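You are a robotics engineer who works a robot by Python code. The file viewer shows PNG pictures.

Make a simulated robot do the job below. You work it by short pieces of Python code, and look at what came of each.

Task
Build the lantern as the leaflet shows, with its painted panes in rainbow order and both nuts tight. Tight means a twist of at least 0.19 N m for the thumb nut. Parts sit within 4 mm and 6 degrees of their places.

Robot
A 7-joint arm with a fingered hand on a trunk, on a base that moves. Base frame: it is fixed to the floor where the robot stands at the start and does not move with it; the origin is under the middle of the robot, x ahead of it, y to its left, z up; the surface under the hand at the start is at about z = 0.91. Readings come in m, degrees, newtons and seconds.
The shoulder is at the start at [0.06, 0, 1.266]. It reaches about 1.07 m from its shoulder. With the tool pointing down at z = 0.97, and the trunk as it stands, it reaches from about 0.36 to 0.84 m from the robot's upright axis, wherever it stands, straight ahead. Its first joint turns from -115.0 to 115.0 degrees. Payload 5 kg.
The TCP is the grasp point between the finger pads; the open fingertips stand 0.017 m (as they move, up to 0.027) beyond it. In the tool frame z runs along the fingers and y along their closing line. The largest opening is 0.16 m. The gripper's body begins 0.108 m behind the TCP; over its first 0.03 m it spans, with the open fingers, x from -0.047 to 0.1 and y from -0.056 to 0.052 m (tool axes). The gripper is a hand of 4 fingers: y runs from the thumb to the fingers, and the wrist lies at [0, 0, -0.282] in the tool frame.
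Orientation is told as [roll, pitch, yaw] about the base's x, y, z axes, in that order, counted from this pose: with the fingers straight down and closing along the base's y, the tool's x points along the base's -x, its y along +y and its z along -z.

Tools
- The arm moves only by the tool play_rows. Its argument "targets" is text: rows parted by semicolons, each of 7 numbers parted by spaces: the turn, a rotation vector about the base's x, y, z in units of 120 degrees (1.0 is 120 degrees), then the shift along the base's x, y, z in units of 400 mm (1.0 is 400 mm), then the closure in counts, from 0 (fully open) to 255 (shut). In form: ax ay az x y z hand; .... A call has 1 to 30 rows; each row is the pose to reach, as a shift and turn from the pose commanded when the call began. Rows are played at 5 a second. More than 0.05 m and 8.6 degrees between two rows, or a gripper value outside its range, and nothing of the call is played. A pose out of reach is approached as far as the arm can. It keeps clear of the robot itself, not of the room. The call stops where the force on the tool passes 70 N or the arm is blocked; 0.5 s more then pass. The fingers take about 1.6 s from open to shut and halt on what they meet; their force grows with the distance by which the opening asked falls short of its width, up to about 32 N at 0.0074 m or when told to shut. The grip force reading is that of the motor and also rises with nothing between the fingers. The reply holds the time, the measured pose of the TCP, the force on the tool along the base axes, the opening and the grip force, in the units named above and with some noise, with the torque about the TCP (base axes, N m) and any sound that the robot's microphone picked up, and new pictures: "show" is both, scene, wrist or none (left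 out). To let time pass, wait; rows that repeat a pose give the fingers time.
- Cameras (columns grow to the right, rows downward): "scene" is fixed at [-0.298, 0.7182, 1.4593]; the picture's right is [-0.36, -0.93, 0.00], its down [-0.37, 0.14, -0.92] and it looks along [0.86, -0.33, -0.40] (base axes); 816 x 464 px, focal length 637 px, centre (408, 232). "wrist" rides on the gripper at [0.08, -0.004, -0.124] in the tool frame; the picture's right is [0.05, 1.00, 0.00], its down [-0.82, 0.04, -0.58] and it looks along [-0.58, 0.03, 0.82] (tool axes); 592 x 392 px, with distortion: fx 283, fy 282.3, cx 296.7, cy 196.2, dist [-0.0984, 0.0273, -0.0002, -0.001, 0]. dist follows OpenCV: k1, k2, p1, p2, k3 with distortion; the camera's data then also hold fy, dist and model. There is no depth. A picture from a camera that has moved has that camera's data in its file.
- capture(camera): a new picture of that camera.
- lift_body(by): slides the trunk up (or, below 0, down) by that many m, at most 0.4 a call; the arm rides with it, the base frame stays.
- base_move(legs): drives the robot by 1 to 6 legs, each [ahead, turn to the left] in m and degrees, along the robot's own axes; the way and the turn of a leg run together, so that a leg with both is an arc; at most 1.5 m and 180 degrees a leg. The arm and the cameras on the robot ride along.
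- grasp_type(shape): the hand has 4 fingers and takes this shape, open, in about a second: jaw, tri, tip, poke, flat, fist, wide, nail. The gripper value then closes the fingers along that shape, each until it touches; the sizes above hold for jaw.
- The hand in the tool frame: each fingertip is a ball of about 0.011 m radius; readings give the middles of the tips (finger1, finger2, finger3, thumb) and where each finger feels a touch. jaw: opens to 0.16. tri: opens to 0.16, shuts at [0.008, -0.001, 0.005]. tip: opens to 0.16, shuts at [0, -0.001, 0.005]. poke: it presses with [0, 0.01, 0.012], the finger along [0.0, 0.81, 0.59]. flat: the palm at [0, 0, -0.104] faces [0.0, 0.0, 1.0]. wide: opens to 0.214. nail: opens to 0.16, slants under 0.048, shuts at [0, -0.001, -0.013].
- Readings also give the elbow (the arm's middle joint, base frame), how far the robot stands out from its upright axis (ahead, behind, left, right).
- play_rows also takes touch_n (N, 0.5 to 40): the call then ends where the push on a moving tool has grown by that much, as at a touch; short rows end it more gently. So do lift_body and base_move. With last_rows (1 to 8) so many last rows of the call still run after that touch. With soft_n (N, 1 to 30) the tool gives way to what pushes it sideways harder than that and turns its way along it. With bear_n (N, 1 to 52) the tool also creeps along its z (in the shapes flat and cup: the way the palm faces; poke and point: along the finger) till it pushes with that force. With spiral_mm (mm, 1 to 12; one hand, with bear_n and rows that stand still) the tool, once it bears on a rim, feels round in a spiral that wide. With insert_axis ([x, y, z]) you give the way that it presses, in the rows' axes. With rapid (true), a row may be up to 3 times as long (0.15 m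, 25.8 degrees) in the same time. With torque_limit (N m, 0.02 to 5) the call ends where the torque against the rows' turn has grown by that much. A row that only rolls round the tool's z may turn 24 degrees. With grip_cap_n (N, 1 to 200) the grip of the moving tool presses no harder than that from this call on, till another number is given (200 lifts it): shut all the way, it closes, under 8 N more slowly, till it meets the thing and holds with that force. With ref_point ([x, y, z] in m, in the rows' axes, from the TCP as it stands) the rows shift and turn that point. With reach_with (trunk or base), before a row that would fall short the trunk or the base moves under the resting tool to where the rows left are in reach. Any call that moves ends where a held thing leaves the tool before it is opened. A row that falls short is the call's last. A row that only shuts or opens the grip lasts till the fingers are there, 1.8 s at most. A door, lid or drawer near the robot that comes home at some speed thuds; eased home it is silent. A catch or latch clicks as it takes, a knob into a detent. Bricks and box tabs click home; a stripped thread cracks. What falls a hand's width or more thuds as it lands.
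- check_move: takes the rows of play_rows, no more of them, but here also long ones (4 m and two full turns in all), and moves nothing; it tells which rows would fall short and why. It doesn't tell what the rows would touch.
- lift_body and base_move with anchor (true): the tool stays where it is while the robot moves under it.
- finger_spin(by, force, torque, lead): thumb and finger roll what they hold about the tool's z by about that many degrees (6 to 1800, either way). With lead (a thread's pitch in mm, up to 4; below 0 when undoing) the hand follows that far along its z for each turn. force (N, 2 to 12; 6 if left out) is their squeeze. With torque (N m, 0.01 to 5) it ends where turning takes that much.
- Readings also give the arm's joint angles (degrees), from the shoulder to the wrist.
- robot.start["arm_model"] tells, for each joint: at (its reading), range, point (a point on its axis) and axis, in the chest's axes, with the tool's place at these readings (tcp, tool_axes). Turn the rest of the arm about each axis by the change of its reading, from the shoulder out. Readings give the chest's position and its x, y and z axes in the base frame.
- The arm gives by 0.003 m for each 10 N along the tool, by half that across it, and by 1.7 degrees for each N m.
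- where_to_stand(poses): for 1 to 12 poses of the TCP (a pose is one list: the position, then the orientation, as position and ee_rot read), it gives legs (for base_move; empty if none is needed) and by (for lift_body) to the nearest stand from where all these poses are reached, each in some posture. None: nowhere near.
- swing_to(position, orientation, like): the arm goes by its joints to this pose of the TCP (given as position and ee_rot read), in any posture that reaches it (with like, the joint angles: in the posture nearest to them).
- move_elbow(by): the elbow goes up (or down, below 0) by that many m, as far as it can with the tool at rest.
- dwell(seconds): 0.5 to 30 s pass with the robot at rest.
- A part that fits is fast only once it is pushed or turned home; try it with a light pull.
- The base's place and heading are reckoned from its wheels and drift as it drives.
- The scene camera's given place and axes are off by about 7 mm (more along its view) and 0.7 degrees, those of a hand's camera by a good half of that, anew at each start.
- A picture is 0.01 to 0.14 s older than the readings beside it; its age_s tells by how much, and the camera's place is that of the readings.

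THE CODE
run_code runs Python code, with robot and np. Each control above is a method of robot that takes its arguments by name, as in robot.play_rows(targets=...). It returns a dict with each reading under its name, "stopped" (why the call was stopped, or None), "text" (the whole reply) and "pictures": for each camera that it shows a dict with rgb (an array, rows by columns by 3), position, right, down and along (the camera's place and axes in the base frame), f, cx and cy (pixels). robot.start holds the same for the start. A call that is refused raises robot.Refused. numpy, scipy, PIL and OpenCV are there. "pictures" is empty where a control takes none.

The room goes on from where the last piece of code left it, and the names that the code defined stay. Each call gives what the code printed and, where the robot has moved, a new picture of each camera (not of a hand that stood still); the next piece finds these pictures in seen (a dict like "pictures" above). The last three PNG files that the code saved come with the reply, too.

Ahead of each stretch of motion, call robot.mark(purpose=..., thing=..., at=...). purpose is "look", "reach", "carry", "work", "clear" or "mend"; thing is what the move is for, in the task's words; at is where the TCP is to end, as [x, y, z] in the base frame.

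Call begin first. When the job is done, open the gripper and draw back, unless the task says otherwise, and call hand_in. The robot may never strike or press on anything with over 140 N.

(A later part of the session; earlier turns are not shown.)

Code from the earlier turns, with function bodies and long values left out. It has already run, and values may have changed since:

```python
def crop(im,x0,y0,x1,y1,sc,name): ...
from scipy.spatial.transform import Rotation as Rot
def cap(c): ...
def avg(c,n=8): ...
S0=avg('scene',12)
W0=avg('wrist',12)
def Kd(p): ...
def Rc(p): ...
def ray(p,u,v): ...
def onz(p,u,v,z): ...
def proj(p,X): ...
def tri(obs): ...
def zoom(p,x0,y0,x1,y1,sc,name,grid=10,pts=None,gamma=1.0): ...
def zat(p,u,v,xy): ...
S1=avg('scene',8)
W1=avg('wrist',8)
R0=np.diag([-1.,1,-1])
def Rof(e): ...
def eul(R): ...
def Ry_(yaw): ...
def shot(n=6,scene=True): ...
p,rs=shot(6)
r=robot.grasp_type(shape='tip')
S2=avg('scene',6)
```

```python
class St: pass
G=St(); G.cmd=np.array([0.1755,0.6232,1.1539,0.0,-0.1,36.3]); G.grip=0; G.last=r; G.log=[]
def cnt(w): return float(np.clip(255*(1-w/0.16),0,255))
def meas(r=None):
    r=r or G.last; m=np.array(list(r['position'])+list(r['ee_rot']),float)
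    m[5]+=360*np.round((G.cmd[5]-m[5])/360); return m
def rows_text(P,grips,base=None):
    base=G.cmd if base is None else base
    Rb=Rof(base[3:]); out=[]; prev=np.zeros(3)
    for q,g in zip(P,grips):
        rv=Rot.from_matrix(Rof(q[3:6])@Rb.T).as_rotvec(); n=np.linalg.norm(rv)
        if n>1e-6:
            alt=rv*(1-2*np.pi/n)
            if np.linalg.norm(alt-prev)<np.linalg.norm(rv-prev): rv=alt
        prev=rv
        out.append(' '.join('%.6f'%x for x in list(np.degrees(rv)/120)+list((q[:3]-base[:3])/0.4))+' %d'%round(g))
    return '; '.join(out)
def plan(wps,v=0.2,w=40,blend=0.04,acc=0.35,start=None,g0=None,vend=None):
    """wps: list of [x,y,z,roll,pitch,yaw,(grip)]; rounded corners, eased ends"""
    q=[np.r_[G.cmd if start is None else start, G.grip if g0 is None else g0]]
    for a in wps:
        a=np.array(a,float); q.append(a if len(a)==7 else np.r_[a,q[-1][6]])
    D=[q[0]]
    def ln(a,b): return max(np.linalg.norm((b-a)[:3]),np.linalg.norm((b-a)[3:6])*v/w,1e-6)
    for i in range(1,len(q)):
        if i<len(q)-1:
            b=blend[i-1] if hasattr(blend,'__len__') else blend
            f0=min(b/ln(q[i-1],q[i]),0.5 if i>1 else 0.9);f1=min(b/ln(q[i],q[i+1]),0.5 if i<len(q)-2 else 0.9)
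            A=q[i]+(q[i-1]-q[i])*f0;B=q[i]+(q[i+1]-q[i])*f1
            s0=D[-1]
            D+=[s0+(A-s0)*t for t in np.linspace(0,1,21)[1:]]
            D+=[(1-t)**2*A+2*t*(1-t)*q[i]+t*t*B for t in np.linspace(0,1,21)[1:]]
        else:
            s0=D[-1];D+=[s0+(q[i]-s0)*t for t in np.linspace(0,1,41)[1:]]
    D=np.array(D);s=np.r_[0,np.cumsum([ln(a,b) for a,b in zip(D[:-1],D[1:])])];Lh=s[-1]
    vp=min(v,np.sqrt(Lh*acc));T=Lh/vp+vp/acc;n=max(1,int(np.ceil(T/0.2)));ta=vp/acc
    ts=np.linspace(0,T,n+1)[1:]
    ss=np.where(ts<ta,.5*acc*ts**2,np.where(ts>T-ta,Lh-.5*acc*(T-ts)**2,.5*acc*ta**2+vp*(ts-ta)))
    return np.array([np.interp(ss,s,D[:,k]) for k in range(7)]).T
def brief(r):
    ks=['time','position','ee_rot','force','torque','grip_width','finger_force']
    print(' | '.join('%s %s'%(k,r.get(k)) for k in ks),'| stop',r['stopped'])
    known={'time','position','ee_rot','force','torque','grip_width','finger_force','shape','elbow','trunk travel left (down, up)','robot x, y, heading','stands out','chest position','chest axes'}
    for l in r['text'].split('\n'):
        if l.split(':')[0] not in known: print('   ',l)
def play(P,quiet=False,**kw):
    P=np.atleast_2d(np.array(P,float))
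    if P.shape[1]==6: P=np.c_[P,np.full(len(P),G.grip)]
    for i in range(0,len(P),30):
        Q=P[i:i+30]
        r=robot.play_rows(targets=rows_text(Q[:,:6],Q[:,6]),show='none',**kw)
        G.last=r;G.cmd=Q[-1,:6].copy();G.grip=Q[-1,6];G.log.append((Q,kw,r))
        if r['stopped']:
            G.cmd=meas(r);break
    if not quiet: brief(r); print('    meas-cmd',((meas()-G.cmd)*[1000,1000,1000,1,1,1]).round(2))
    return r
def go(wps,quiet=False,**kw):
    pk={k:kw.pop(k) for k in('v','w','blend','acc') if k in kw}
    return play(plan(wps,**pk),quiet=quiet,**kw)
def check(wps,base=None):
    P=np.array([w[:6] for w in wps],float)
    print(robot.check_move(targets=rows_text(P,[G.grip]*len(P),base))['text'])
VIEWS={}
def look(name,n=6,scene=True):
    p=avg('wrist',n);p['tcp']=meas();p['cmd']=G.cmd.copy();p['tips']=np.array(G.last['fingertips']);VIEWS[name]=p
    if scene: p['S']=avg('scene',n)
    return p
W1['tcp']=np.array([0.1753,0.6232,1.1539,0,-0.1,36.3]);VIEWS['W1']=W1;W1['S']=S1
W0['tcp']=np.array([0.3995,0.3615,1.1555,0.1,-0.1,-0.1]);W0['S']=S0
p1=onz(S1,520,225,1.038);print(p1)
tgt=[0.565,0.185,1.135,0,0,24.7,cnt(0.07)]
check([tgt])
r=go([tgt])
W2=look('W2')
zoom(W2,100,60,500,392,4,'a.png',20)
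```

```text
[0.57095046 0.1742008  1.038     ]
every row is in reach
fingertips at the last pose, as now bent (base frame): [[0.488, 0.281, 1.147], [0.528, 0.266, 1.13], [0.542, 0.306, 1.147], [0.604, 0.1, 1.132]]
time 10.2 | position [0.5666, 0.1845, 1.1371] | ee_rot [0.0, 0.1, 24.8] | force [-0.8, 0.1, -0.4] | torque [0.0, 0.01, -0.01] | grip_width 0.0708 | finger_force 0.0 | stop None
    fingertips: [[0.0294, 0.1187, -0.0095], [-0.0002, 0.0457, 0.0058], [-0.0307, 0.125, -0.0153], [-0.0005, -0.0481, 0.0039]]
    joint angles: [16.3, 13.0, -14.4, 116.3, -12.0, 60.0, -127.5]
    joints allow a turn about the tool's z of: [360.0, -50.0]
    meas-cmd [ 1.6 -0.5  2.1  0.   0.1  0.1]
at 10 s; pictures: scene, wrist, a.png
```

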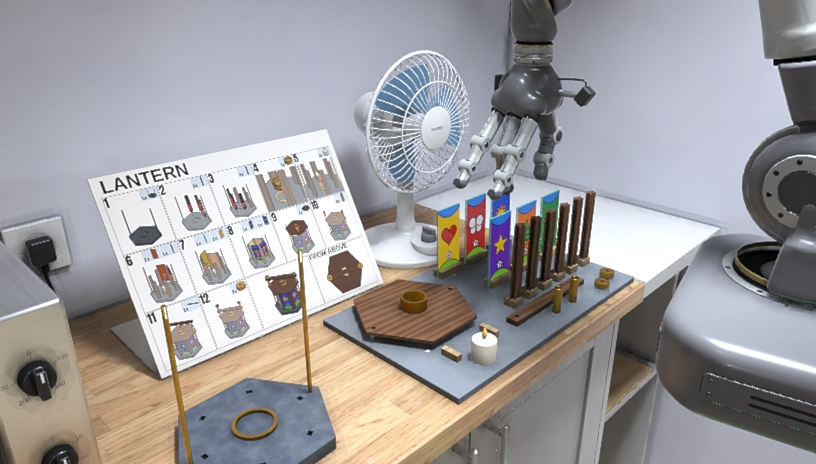

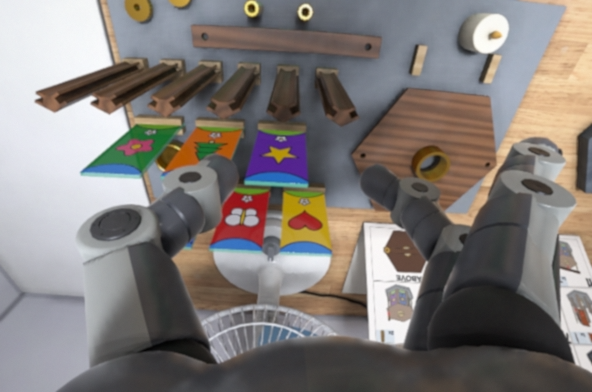

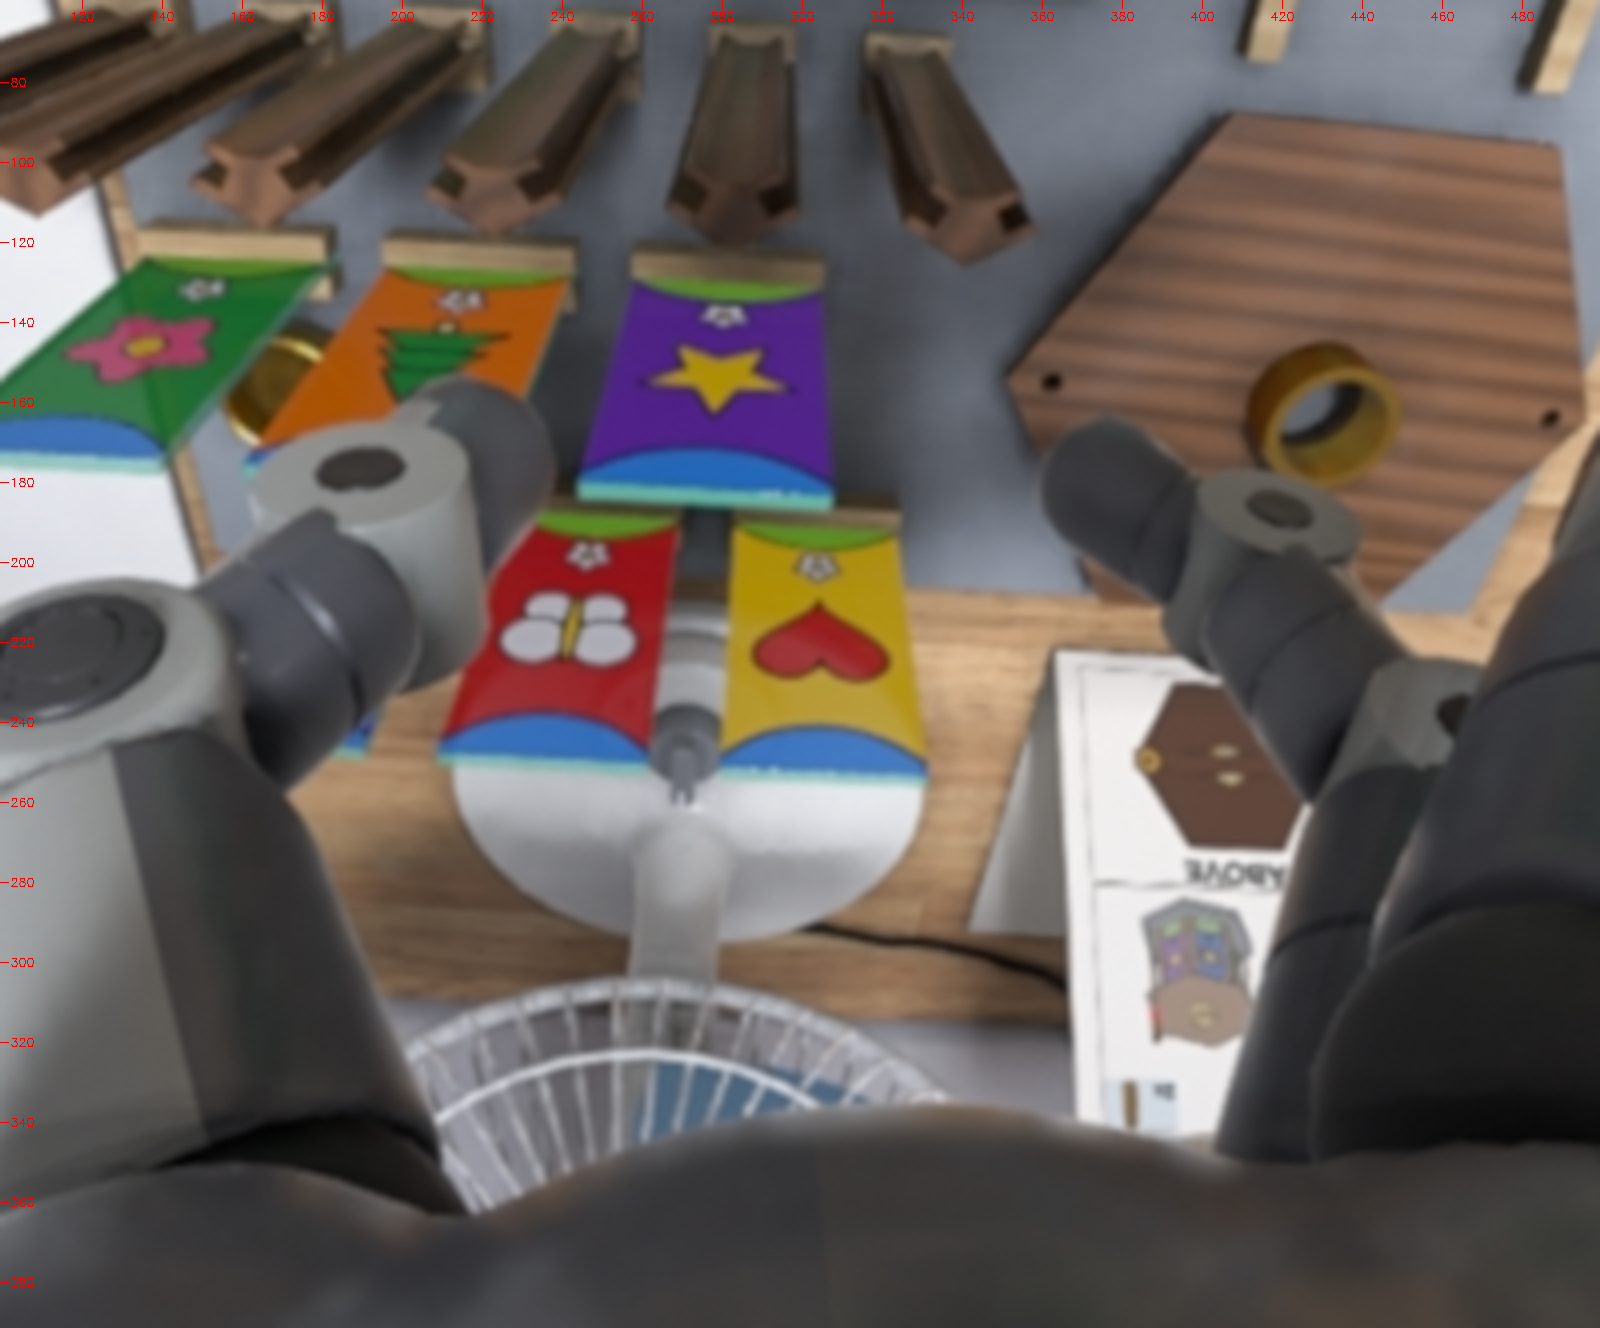

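```python
W2=look('W2',16)
zoom(W2,195,50,375,140,9,'a.png',10,gamma=0.6)
zoom(W2,20,0,240,200,7,'b.png',10,gamma=0.7)
zoom(W2,220,0,520,100,5,'c.png',10,gamma=0.8)
```

```text
at 10 s; pictures: a.png, b.png, c.png
```

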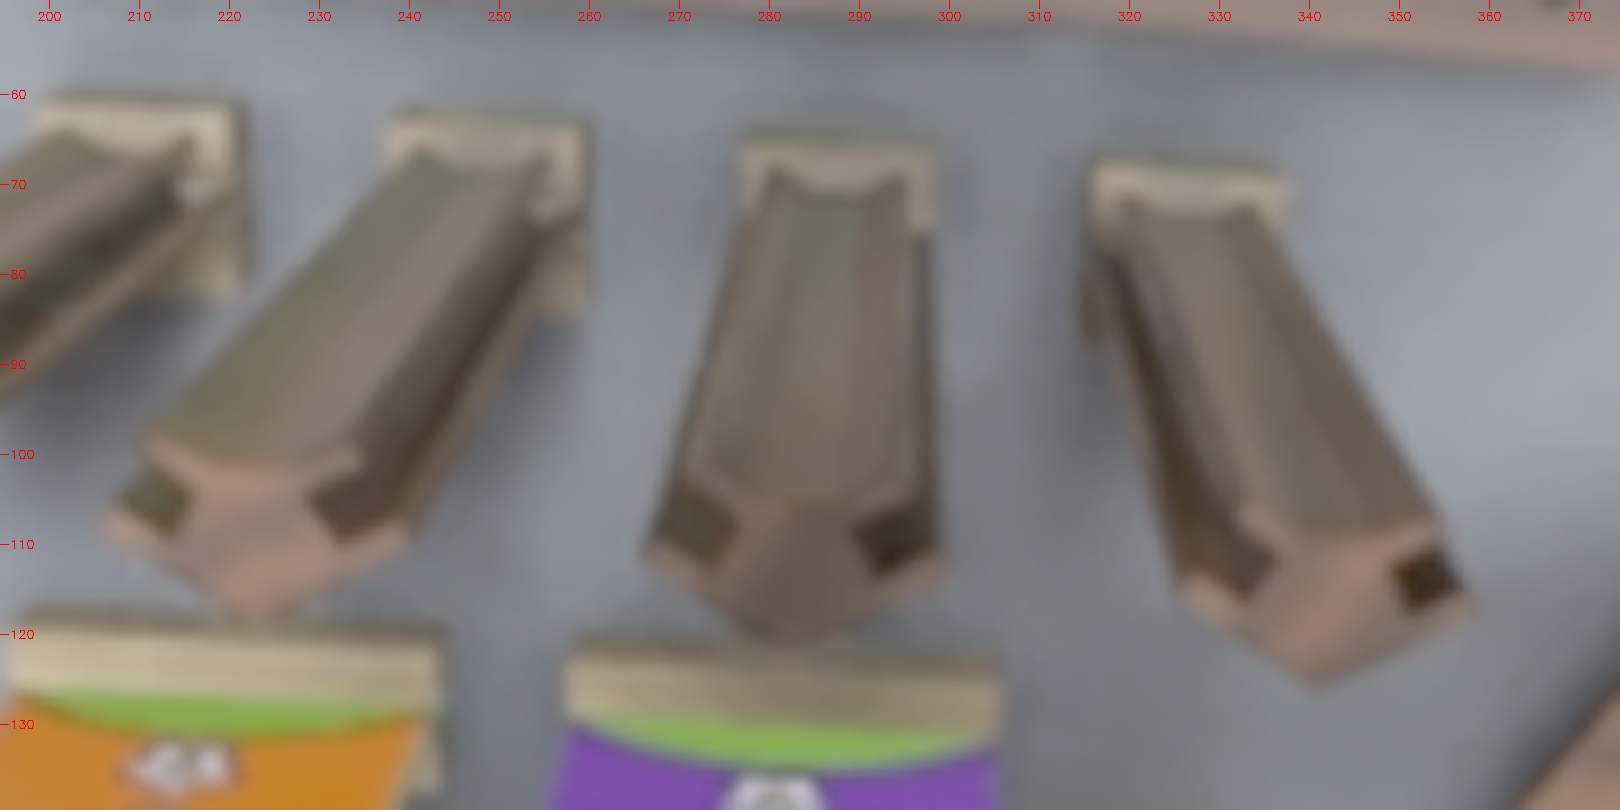

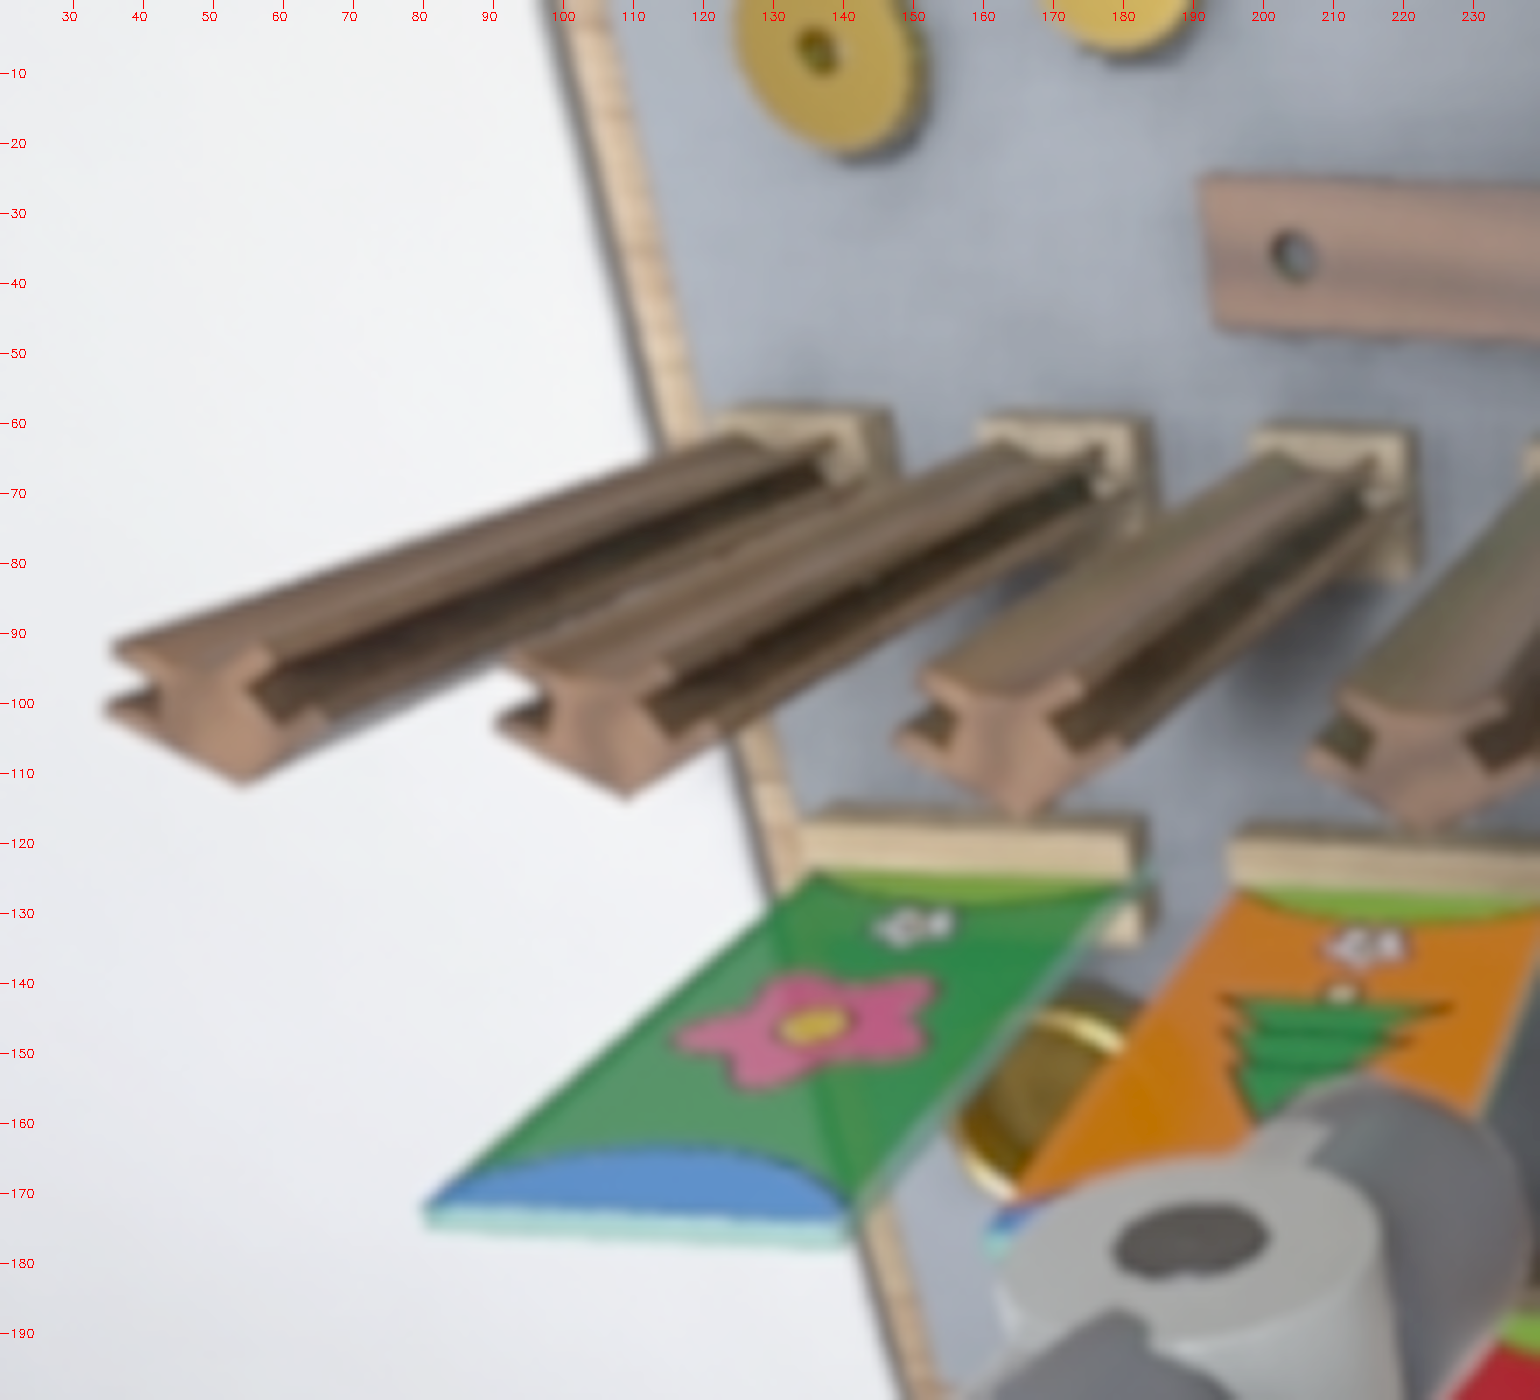

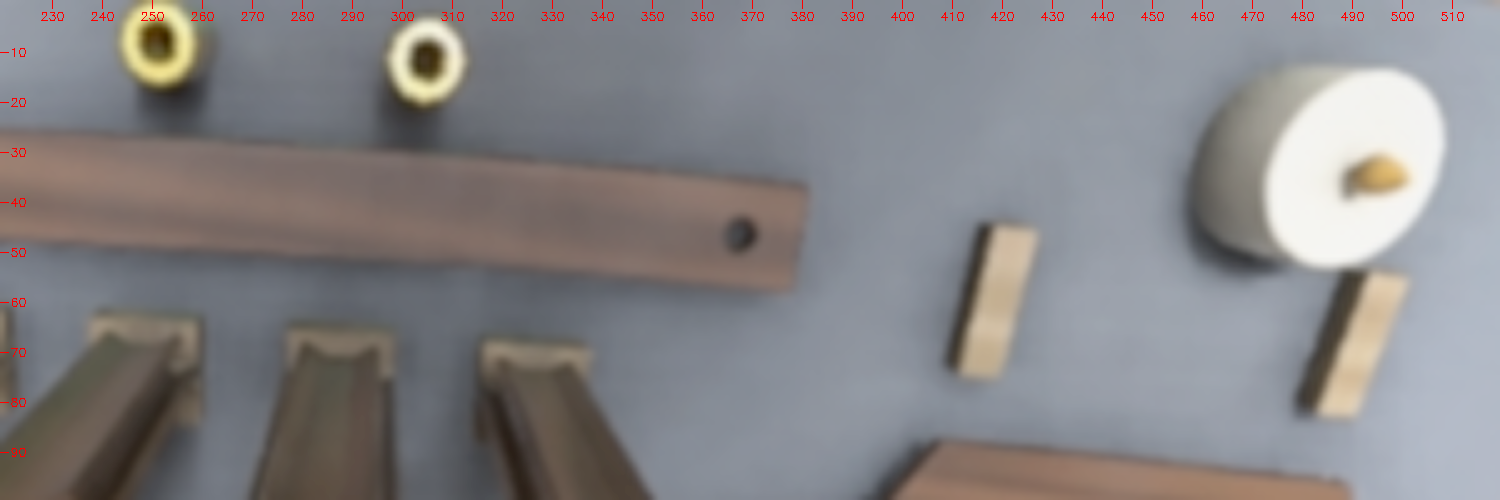

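```python
def gray(p): return p['rgb'].astype(float).mean(2)
def blob(p,u,v,r=5,sign=-1,ch=None):
    g=gray(p) if ch is None else p['rgb'][...,ch].astype(float)
    for it in range(4):
        x0,y0=int(round(u)),int(round(v)); yy,xx=np.mgrid[max(0,y0-r-2):min(g.shape[0],y0+r+3),max(0,x0-r-2):min(g.shape[1],x0+r+3)]
        a=g[yy,xx];d=np.hypot(xx-u,yy-v);bg=np.median(a[(d>r-0.5)&(d<r+1.5)])
        w=sign*(a-bg)*(d<=r);w=np.clip(w-0.25*w.max(),0,None)
        u,v=(w*xx).sum()/w.sum(),(w*yy).sum()/w.sum()
    return round(u,2),round(v,2)
O={}
def add(name,view,u,v,s=0.5): O.setdefault(name,{})[view]=(u,v,s)
CAM={'S':S0,'W0':W0,'W1':W1,'W2':W2}
for n,v,u,w,r_ in [('s0','S',299.3,397.5,5),('s60','S',248.7,391.2,5),('s120','S',202,417.5,5),('s180','S',204.3,455.7,5),('s300','S',309.3,432.3,5),
 ('s0','W0',478,106.5,5),('s300','W0',502,49.5,6),('s240','W0',564.3,23.7,6),('s120','W0',557.3,117.5,6),
 ('s0','W1',191,197,4),('s60','W1',212,229.3,4),('s120','W1',253.3,236,4),('s180','W1',280,212,4),('s240','W1',263.5,176,5),('s300','W1',215.5,167.3,5),
 ('lhR','S',449.7,288.2,3),('lhL','S',373.2,327.8,3),('lhR','W0',251.5,214,4),('lhL','W0',361.5,179.5,4),('lhL','W1',79.5,200,4),('lhR','W2',362,155,4),('lhL','W2',487,164,4),
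 ('bhL','S',516.3,315.4,3),('bhL','W0',200.8,146.5,4),('bhL','W2',367.5,46.5,5),('bhR','W2',204.3,36,5),
 ('n1','S',601.5,280.5,3),('n2','S',606.5,270,3),('n1','W0',75.7,171,4),('n2','W0',62.7,187.5,4),('n2','W2',136.3,7,5)]:
    b=blob(CAM[v],u,w,r_);add(n,v,*b,0.25);print(n,v,b,end='; ')
zoom(W2,190,170,350,270,9,'a.png',10)
zoom(W2,340,70,592,230,6,'b.png',10)
zoom(W1,160,135,310,260,9,'c.png',10)
```

```text
s0 S (np.float64(299.49), np.float64(397.66)); s60 S (np.float64(248.95), np.float64(391.26)); s120 S (np.float64(202.14), np.float64(417.54)); s180 S (np.float64(204.43), np.float64(455.97)); s300 S (np.float64(309.61), np.float64(432.55)); s0 W0 (np.float64(478.17), np.float64(106.92)); s300 W0 (np.float64(502.44), np.float64(49.55)); s240 W0 (np.float64(564.58), np.float64(23.8)); s120 W0 (np.float64(557.42), np.float64(117.73)); s0 W1 (np.float64(191.06), np.float64(197.0)); s60 W1 (np.float64(212.02), np.float64(229.32)); s120 W1 (np.float64(253.37), np.float64(235.97)); s180 W1 (np.float64(280.09), np.float64(211.83)); s240 W1 (np.float64(263.53), np.float64(175.87)); s300 W1 (np.float64(215.45), np.float64(167.35)); lhR S (np.float64(449.64), np.float64(288.47)); lhL S (np.float64(372.9), np.float64(327.47)); lhR W0 (np.float64(251.94), np.float64(214.1)); lhL W0 (np.float64(361.96), np.float64(179.54)); lhL W1 (np.float64(79.91), np.float64(200.54)); lhR W2 (np.float64(362.51), np.float64(155.0)); lhL W2 (np.float64(487.13), np.float64(164.34)); bhL S (np.float64(516.36), np.float64(315.58)); bhL W0 (np.float64(200.97), np.float64(146.8)); bhL W2 (np.float64(368.08), np.float64(46.67)); bhR W2 (np.float64(203.45), np.float64(36.13)); n1 S (np.float64(601.77), np.float64(280.81)); n2 S (np.float64(606.81), np.float64(270.11)); n1 W0 (np.float64(75.68), np.float64(171.3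)); n2 W0 (np.float64(62.9), np.float64(187.94)); n2 W2 (np.float64(136.3), np.float64(6.77));
at 10 s; pictures: a.png, b.png, c.png
```

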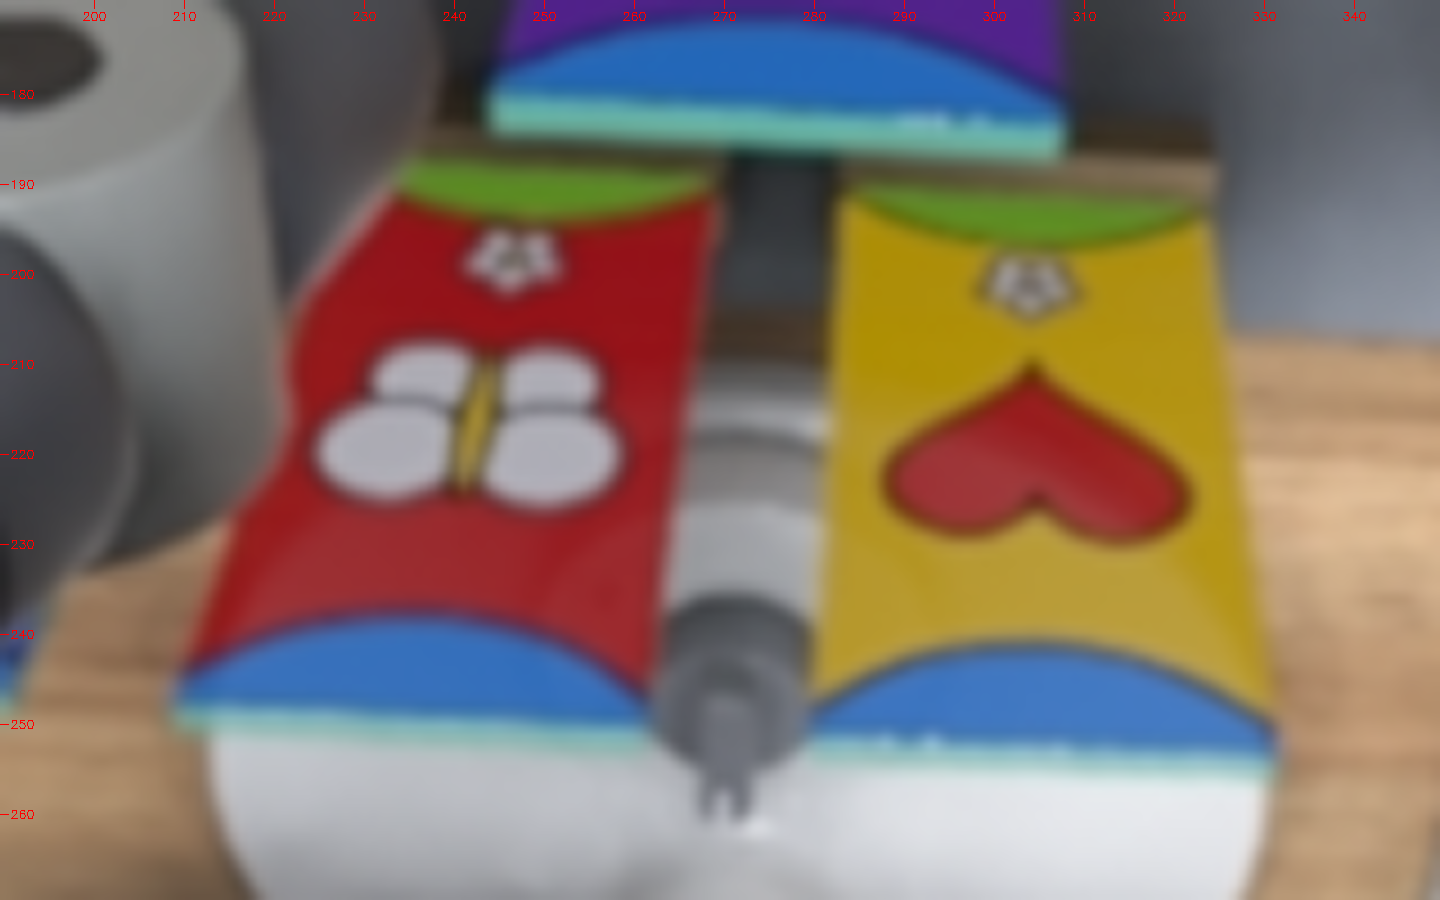

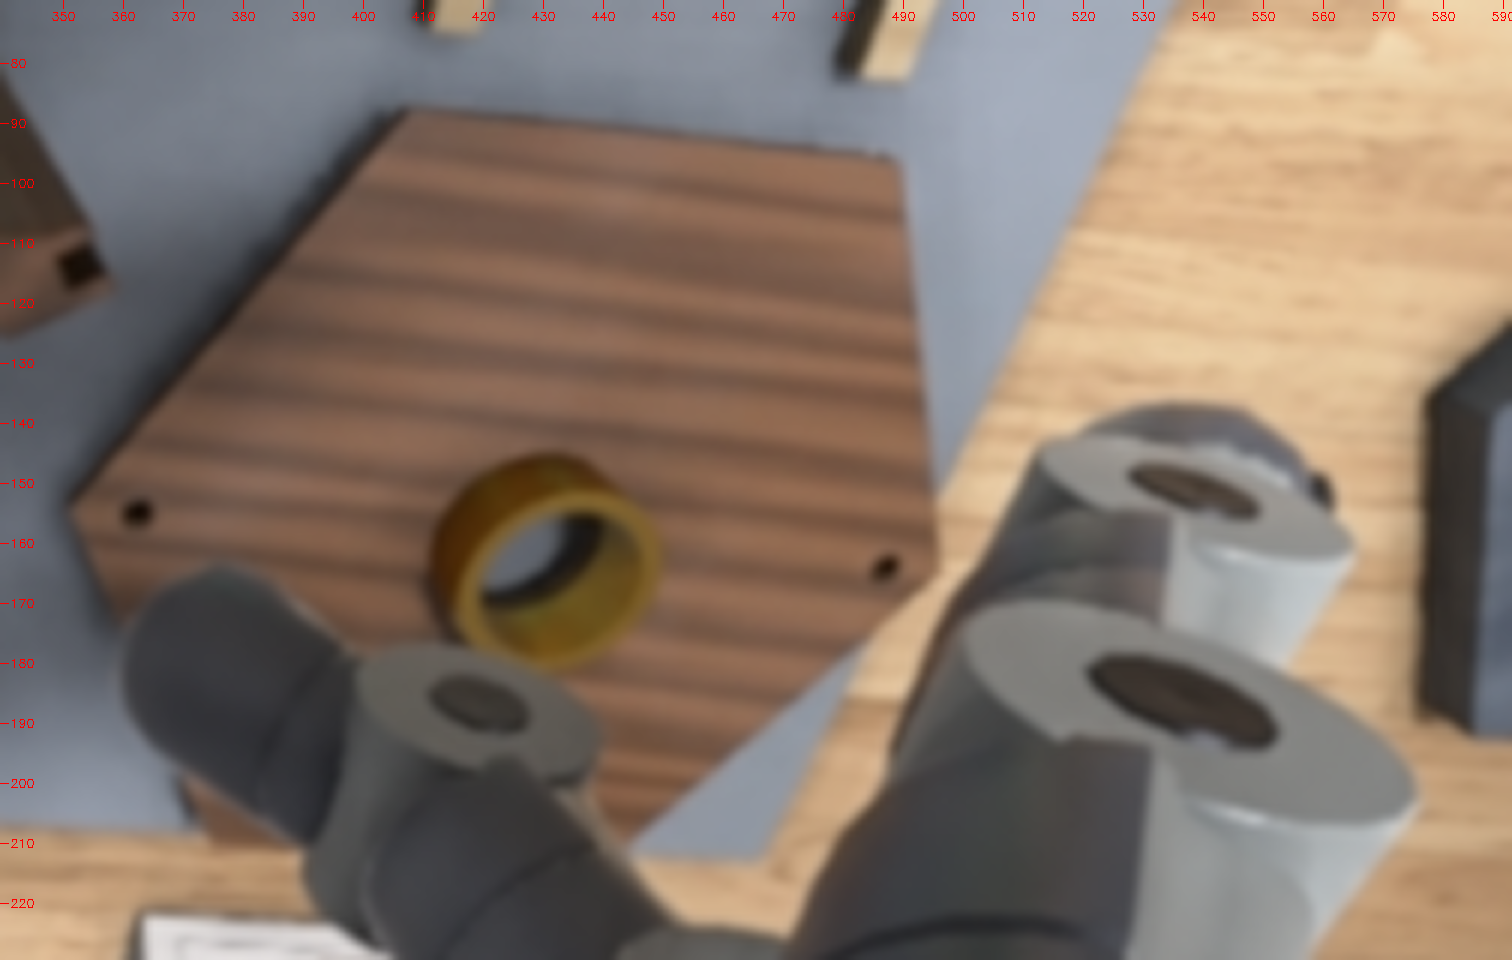

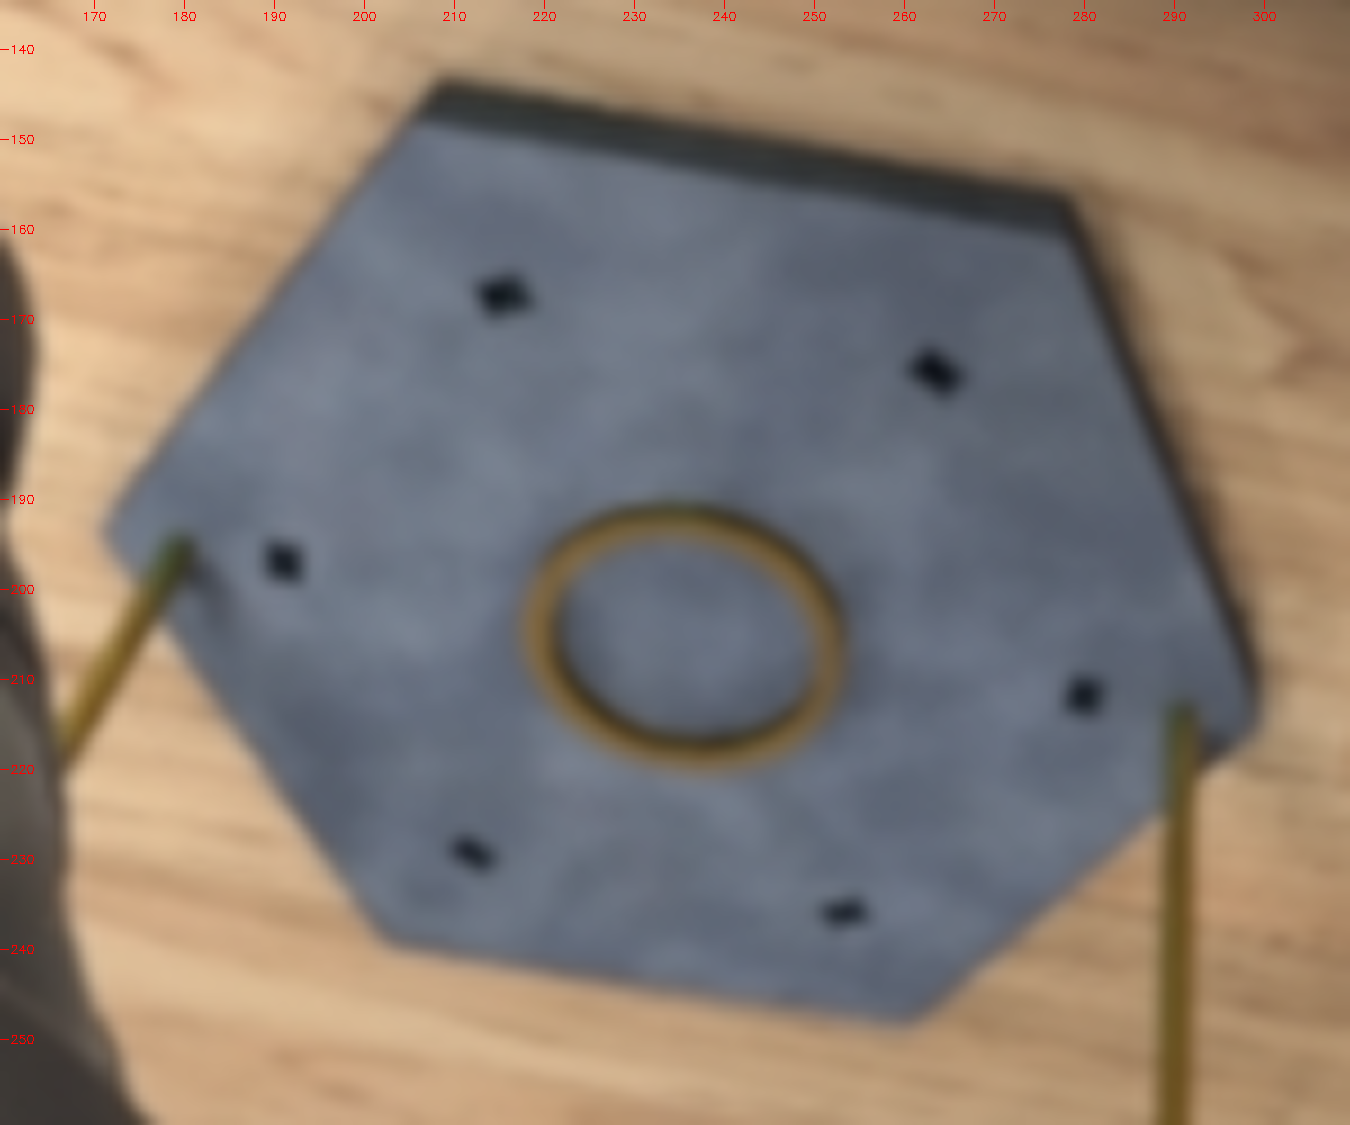

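```python
from scipy.optimize import least_squares
man={'puR':{'W2':(243.7,182.2),'S':(510.2,210.2)},'puL':{'W2':(307.9,185.2),'S':(489.3,218.2)},
'reR':{'W2':(208.7,249.3),'S':(485.2,192.7)},'reL':{'W2':(262,252),'S':(465,199.7)},
'yeR':{'W2':(279.5,252.7),'S':(458.8,203),'W0':(204,313.5)},'yeL':{'W2':(331.5,255.3),'S':(436.7,210.3),'W0':(238,305.5)},
'grR':{'W2':(80,173.5),'S':(559,189.7),'W0':(68,303)},'grL':{'W2':(141,176),'S':(541,196.5)},
'orR':{'S':(535.7,199.5),'W2':(160,177)},'blL':{'S':(490.8,189.8),'W2':(191,247.5)},
'lR':{'S':(455.3,286.2),'W0':(244,216.5),'W2':(350.7,154.3)},'lnR':{'S':(476.3,316),'W0':(248,158.3),'W2':(407.5,87.5)},
'lnL':{'S':(433,339.8),'W0':(318.5,133.5),'W2':(489.7,96)},'lL':{'S':(365.5,330.8),'W0':(371.3,176),'W2':(496.3,165),'W1':(90,201)},
'lfL':{'S':(353.2,300),'W0':(353,229),'W1':(68.5,234.5)},'lfR':{'S':(397.5,278.8),'W0':(294.5,245.5),'W2':(375,210.5)},
'c0':{'S':(317.7,386.3),'W1':(170.7,193.7)},'c60':{'S':(246.3,377.3),'W1':(202.5,239.3),'W0':(523,146.5)},'c120':{'S':(178.3,413.5),'W1':(261,248.7),'W0':(568,131)},
'c180':{'W1':(299.5,215.3)},'c240':{'W1':(278.3,161)},'c300':{'S':(335.3,436.3),'W1':(205,148),'W0':(486.5,30.3)},
'tN':{'S':(457.7,398.5),'W0':(334.3,37.3),'W1':(84,80)},'tF':{'S':(323.3,320.3),'W0':(385,216),'W2':(466,213)},'tR':{'S':(632.8,277),'W0':(36,172)},
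'r0':{'S':(309.5,391.3),'W0':(465.5,112.3),'W1':(179.8,195.2)},'r180':{'W1':(291,214.3)},
'rt0':{'S':(299.5,250)},'rt180':{'S':(163,305)},
'sp1':{'S':(557.7,286.5),'W2':(305,11.5)},'sp2':{'S':(573.7,276.7),'W2':(251,8)},
'po1':{'W2':(341,112.8),'S':(519.7,224.7)},'po2':{'W2':(283,110),'S':(535.3,217.5)},'po3':{'W2':(222.7,107),'S':(550,210.3)},
'po4':{'W2':(164.5,104.3),'S':(564.3,203.8),'W0':(70.5,266)},'po5':{'W2':(106.5,102),'S':(577.5,197.7),'W0':(47.5,273)},'po6':{'W2':(50,100),'S':(590.2,191.8),'W0':(25,280)}}
for n,d in man.items():
    for v,(a,b) in d.items(): add(n,v,a,b,1.0 if n.startswith('po') else 0.6)
# nominal hand-eye from the start readings
def Tof(q): T=np.eye(4);T[:3,:3]=Rof(q[3:6]);T[:3,3]=q[:3];return T
def Tcam(p): T=np.eye(4);T[:3,:3]=Rc(p).T;T[:3,3]=p['position'];return T
for p in (W0,W1,W2): print((np.linalg.inv(Tof(p['tcp']))@Tcam(p)).round(4)[:3].ravel())
HE0=np.mean([np.linalg.inv(Tof(p['tcp']))@Tcam(p) for p in (W0,W1,W2)],0);u_,_,vt=np.linalg.svd(HE0[:3,:3]);HE0[:3,:3]=u_@vt
def dT(x): T=np.eye(4);T[:3,:3]=Rot.from_rotvec(x[3:6]).as_matrix();T[:3,3]=x[:3];return T
def setT(p,T):
    q=dict(p);q['position']=T[:3,3];q['right'],q['down'],q['along']=T[:3,0],T[:3,1],T[:3,2];return q
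def fproj(p,T,X):
    Y=(np.atleast_2d(X)-T[:3,3])@T[:3,:3];x=Y[:,:2]/Y[:,2:3]
    if 'dist' in p:
        k1,k2,p1,p2,k3=p['dist'];r2=(x**2).sum(1);f=1+k1*r2+k2*r2**2
        x=np.c_[x[:,0]*f+2*p1*x[:,0]*x[:,1]+p2*(r2+2*x[:,0]**2),x[:,1]*f+p1*(r2+2*x[:,1]**2)+2*p2*x[:,0]*x[:,1]]
    return x*[p['f'],p.get('fy',p['f'])]+[p['cx'],p['cy']]
TS0=Tcam(S0)
def basept(n,b):
    cx,cy,z,a,Rs,Rc_,Rr,zt=b
    if n.startswith('rt'): R,ph,zz=Rr,float(n[2:]),zt
    else: R,ph,zz={'s':Rs,'c':Rc_,'r':Rr}[n[0]],float(n[1:]),z
    t=np.radians(a+ph);return np.array([cx+R*np.cos(t),cy+R*np.sin(t),zz])
import re
def isbase(n): return re.fullmatch(r'(s|c|r|rt)\d+',n) is not None
LEVEL=[['puR','puL','reR','reL','yeR','yeL','grR','grL','orR','blL'],['lhR','lhL','lR','lnR','lnL','lL','lfL','lfR'],['tN','tF','tR'],['bhL','bhR'],['n1','n2'],['sp1','sp2'],['po%d'%i for i in range(1,7)]]
PT={}
def BA(verbose=True):
    global HE,TS,B,PT,TW
    free=[n for n in O if not isbase(n)];views=[v for v in CAM if v!='S']
    X0=[]
    for n in free:
        if n in PT: X0.append(PT[n])
        elif len(O[n])>1: X0.append(tri([(CAM[v],*o[:2]) for v,o in O[n].items()])[0])
        else: (v,o),=O[n].items();X0.append(onz(CAM[v],o[0],o[1],0.915))
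    x0=np.r_[np.zeros(15),[0.381,0.667,0.915,-65,0.071,0.1,0.09,1.124],np.zeros(6*len(views)),np.ravel(X0)]
    def unpack(x):
        he=HE0@dT(x[6:12]);T={'S':TS0@dT(x[:6])}
        for i,v in enumerate(views):
            T[v]=Tof(CAM[v]['tcp'])@dT(x[23+6*i:29+6*i])@he
            if v=='W0': T[v]=dT([x[12],x[13],0,0,0,x[14]])@T[v]
        P=dict(zip(free,x[23+6*len(views):].reshape(-1,3)))
        for n in O:
            if isbase(n): P[n]=basept(n,x[15:23])
        return he,T,P
    byv={v:[(n,O[n][v]) for n in O if v in O[n]] for v in CAM}
    def res(x):
        he,T,P=unpack(x);r=[x[:3]/0.012,x[3:6]/0.012,x[6:9]/0.004,x[9:12]/0.007,x[12:14]/0.01,[x[14]/0.02]]
        r.append((x[23:23+6*len(views)].reshape(-1,6)/np.array([3e-4]*3+[1.2e-3]*3)).ravel())
        for v,l in byv.items():
            if l:
                o=np.array([a[1] for a in l]);r.append(((fproj(CAM[v],T[v],np.array([P[a[0]] for a in l]))-o[:,:2])/o[:,2:3]).ravel())
        for g in LEVEL:
            z=np.array([P[n][2] for n in g if n in P]);r.append((z-z.mean())/0.0003)
        return np.concatenate(r)
    s=least_squares(res,x0,loss='soft_l1',f_scale=1.5,x_scale='jac');x=s.x
    HE,TW,PT=unpack(x);TS=TW['S'];B=x[15:23]
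    sd=np.sqrt(np.diag(np.linalg.pinv(s.jac.T@s.jac)))
    if verbose:
        print('cost',s.cost,len(s.fun));print('scene',(x[:3]*1e3).round(1),np.degrees(x[3:6]).round(2));print('he',(x[6:9]*1e3).round(1),np.degrees(x[9:12]).round(2),'sd',(sd[6:9]*1e3).round(1),np.degrees(sd[9:12]).round(2));print('drift',x[12:15]);print('base',B.round(4),sd[15:23].round(4))
        for n in O:
            e={v:(fproj(CAM[v],TW[v],PT[n])[0]-o[:2]).round(1) for v,o in O[n].items()}
            if verbose>1 or max(np.abs(a).max() for a in e.values())>1: print(n,PT[n].round(4),e)
BA(2)
```

```text
[ 0.0522 -0.8158 -0.576   0.0805  0.9986  0.0443  0.0277 -0.0041  0.0029
 -0.5767  0.817  -0.1254]
[ 0.0532 -0.8163 -0.5752  0.0798  0.9986  0.0448  0.0287 -0.0034  0.0023
 -0.5759  0.8175 -0.1257]
[ 5.330e-02 -8.155e-01 -5.763e-01  8.030e-02  9.986e-01  4.390e-02
  3.010e-02 -2.300e-03  7.000e-04 -5.771e-01  8.167e-01 -1.247e-01]
cost 119.24564621863956 304
scene [-7.3  1.  18. ] [ 0.17 -0.06 -0.01]
he [ 0.5 -0.5 -1.2] [ 0.46  0.11 -0.04] sd [3.8 3.8 3.9] [0.12 0.1  0.1 ]
drift [-1.98174297e-03 -6.49200222e-05 -2.65291528e-03]
base [  0.3787   0.6674   0.9199 -62.4612   0.0711   0.1036   0.089    1.1283] [0.0042 0.0042 0.004  0.1234 0.0002 0.0004 0.0004 0.004 ]
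s0 [0.4116 0.6043 0.9199] {'S': array([-0.1,  0.1]), 'W0': array([ 0.1, -0.1]), 'W1': array([ 0., -0.])}
s60 [0.4497 0.6643 0.9199] {'S': array([-0. , -0.1]), 'W1': array([0.2, 0. ])}
s120 [0.4169 0.7274 0.9199] {'S': array([-0.1,  0. ]), 'W0': array([-0.,  0.]), 'W1': array([ 0.2, -0. ])}
s180 [0.3458 0.7304 0.9199] {'S': array([ 0.1, -0.2]), 'W1': array([-0.1,  0.1])}
s300 [0.3406 0.6074 0.9199] {'S': array([-0.1,  0. ]), 'W0': array([-0.1, -0. ]), 'W1': array([-0.1, -0. ])}
s240 [0.3077 0.6704 0.9199] {'W0': array([ 0.1, -0.2]), 'W1': array([0., 0.])}
lhR [0.5995 0.301  0.9296] {'S': array([-0.1,  0.1]), 'W0': array([ 0. , -0.1]), 'W2': array([-0.1,  0. ])}
lhL [0.527  0.464  0.9297] {'S': array([0., 0.]), 'W0': array([-0.1,  0. ]), 'W1': array([ 0.1, -0.3]), 'W2': array([-0.1,  0.2])}
bhL [0.4888 0.2334 0.9229] {'S': array([-0.1, -0.2]), 'W0': array([ 0.2, -0.1]), 'W2': array([-0.1, -0.1])}
bhR [0.5629 0.0703 0.9229] {'W2': array([ 0., -0.])}
n1 [0.535  0.0331 0.9255] {'S': array([ 0. , -0.1]), 'W0': array([ 0., -0.])}
n2 [ 0.5668 -0.0016  0.9255] {'S': array([-0.1,  0. ]), 'W0': array([-0. , -0.1]), 'W2': array([-0.,  0.])}
puR [0.638  0.1687 1.0422] {'W2': array([-0. , -0.1]), 'S': array([-0.2, -0.2])}
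puL [0.6135 0.2227 1.0423] {'W2': array([-0. ,  0.2]), 'S': array([0.2, 0.7])}
reR [0.7377 0.1666 1.0422] {'W2': array([-0. , -0.2]), 'S': array([-0.2, -0.4])}
reL [0.7136 0.2205 1.0422] {'W2': array([-0.,  0.]), 'S': array([-0. ,  0.2])}
yeR [0.7051 0.2379 1.0422] {'W2': array([-0.1, -0.2]), 'S': array([-0.3, -0.4]), 'W0': array([-0. , -0.1])}
yeL [0.6818 0.2912 1.0422] {'W2': array([ 0. , -0.2]), 'S': array([0.1, 0.4]), 'W0': array([0.1, 0.6])}
grR [0.7014 0.0261 1.0422] {'W2': array([-0. , -0.4]), 'S': array([-0.5, -0.4]), 'W0': array([0.1, 0.3])}
grL [0.6767 0.0808 1.0423] {'W2': array([-0. ,  0.1]), 'S': array([0. , 0.4])}
orR [0.6691 0.0973 1.0422] {'S': array([-0.2, -0.2]), 'W2': array([-0. , -0.1])}
blL [0.7454 0.1486 1.0422] {'S': array([0.6, 0.1]), 'W2': array([0.2, 0.3])}
lR [0.6058 0.2873 0.9294] {'S': array([-0.1, -0.5]), 'W0': array([-0.4,  0.1]), 'W2': array([ 0.4, -0. ])}
lnR [0.5017 0.2986 0.9293] {'S': array([ 0.3, -0.4]), 'W0': array([-0.5,  0.6]), 'W2': array([1. , 0.1])}
lnL [0.4595 0.3928 0.9296] {'S': array([-0.3,  1.1]), 'W0': array([-0.8,  0.1]), 'W2': array([0.2, 0.2])}
lL [0.5207 0.4773 0.9294] {'S': array([0.4, 0.6]), 'W0': array([0.3, 0.2]), 'W2': array([ 0.3, -0.1]), 'W1': array([-0.7,  1. ])}
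lfL [0.6226 0.467  0.9294] {'S': array([-0. , -0.4]), 'W0': array([ 0.2, -0.4]), 'W1': array([-0.2,  0.1])}
lfR [0.6662 0.3717 0.9295] {'S': array([0.1, 0. ]), 'W0': array([0.1, 0.1]), 'W2': array([0.1, 0. ])}
c0 [0.4266 0.5755 0.9199] {'S': array([ 0.4, -0. ]), 'W1': array([-0.2, -0.3])}
c60 [0.4822 0.6629 0.9199] {'S': array([ 0.2, -0. ]), 'W1': array([0. , 0.3]), 'W0': array([-26.9,  10.3])}
c120 [0.4343 0.7548 0.9199] {'S': array([0.1, 0.8]), 'W1': array([-0.2, -0. ]), 'W0': array([-0.3, -0.1])}
c180 [0.3308 0.7592 0.9199] {'W1': array([ 0.2, -0.1])}
c240 [0.2752 0.6718 0.9199] {'W1': array([-0.7,  0.3])}
c300 [0.3231 0.5799 0.9199] {'S': array([-0.2, -0.2]), 'W1': array([-0.2,  0.1]), 'W0': array([0.4, 0.8])}
tN [0.345  0.4046 0.9099] {'S': array([0.5, 0.5]), 'W0': array([ 0.7, -0. ]), 'W1': array([-0.9,  0.5])}
tF [0.609  0.523  0.9099] {'S': array([-0.3, -0.3]), 'W0': array([-0.,  0.]), 'W2': array([-0.1, -0.4])}
tR [ 0.5492 -0.0504  0.91  ] {'S': array([0.8, 0.3]), 'W0': array([0.4, 0.3])}
r0 [0.4198 0.5885 0.9199] {'S': array([0.3, 0.1]), 'W0': array([-0.4, -0.3]), 'W1': array([-0. , -0.2])}
r180 [0.3376 0.7463 0.9199] {'W1': array([-0.1, -0.6])}
rt0 [0.4198 0.5885 1.1283] {'S': array([-0.2, -0.1])}
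rt180 [0.3376 0.7463 1.1283] {'S': array([0.2, 0.1])}
sp1 [0.4925 0.1558 0.9585] {'S': array([0.4, 0.1]), 'W2': array([0.1, 0.2])}
sp2 [0.513  0.1103 0.9585] {'S': array([ 0.5, -0. ]), 'W2': array([0.1, 0.2])}
po1 [0.5379 0.208  1.0584] {'W2': array([0.1, 0.2]), 'S': array([0.5, 0.1])}
po2 [0.556  0.1692 1.0585] {'W2': array([-0. , -0.1]), 'S': array([-0.2,  0.1])}
po3 [0.5743 0.129  1.0585] {'W2': array([-0.1, -0. ]), 'S': array([-0.1,  0.3])}
po4 [0.5919 0.0895 1.0585] {'W2': array([-0.2, -0.1]), 'S': array([-0.6,  0.4]), 'W0': array([-0. , -0.2])}
po5 [0.6099 0.0491 1.0584] {'W2': array([0.2, 0. ]), 'S': array([-0.3,  0.4]), 'W0': array([-0.6,  0.4])}
po6 [0.6281 0.0085 1.0584] {'W2': array([ 0.2, -0. ]), 'S': array([-0.2,  0.3]), 'W0': array([-0.6,  0.5])}
at 10 s; pictures: none, as the robot has not moved
```

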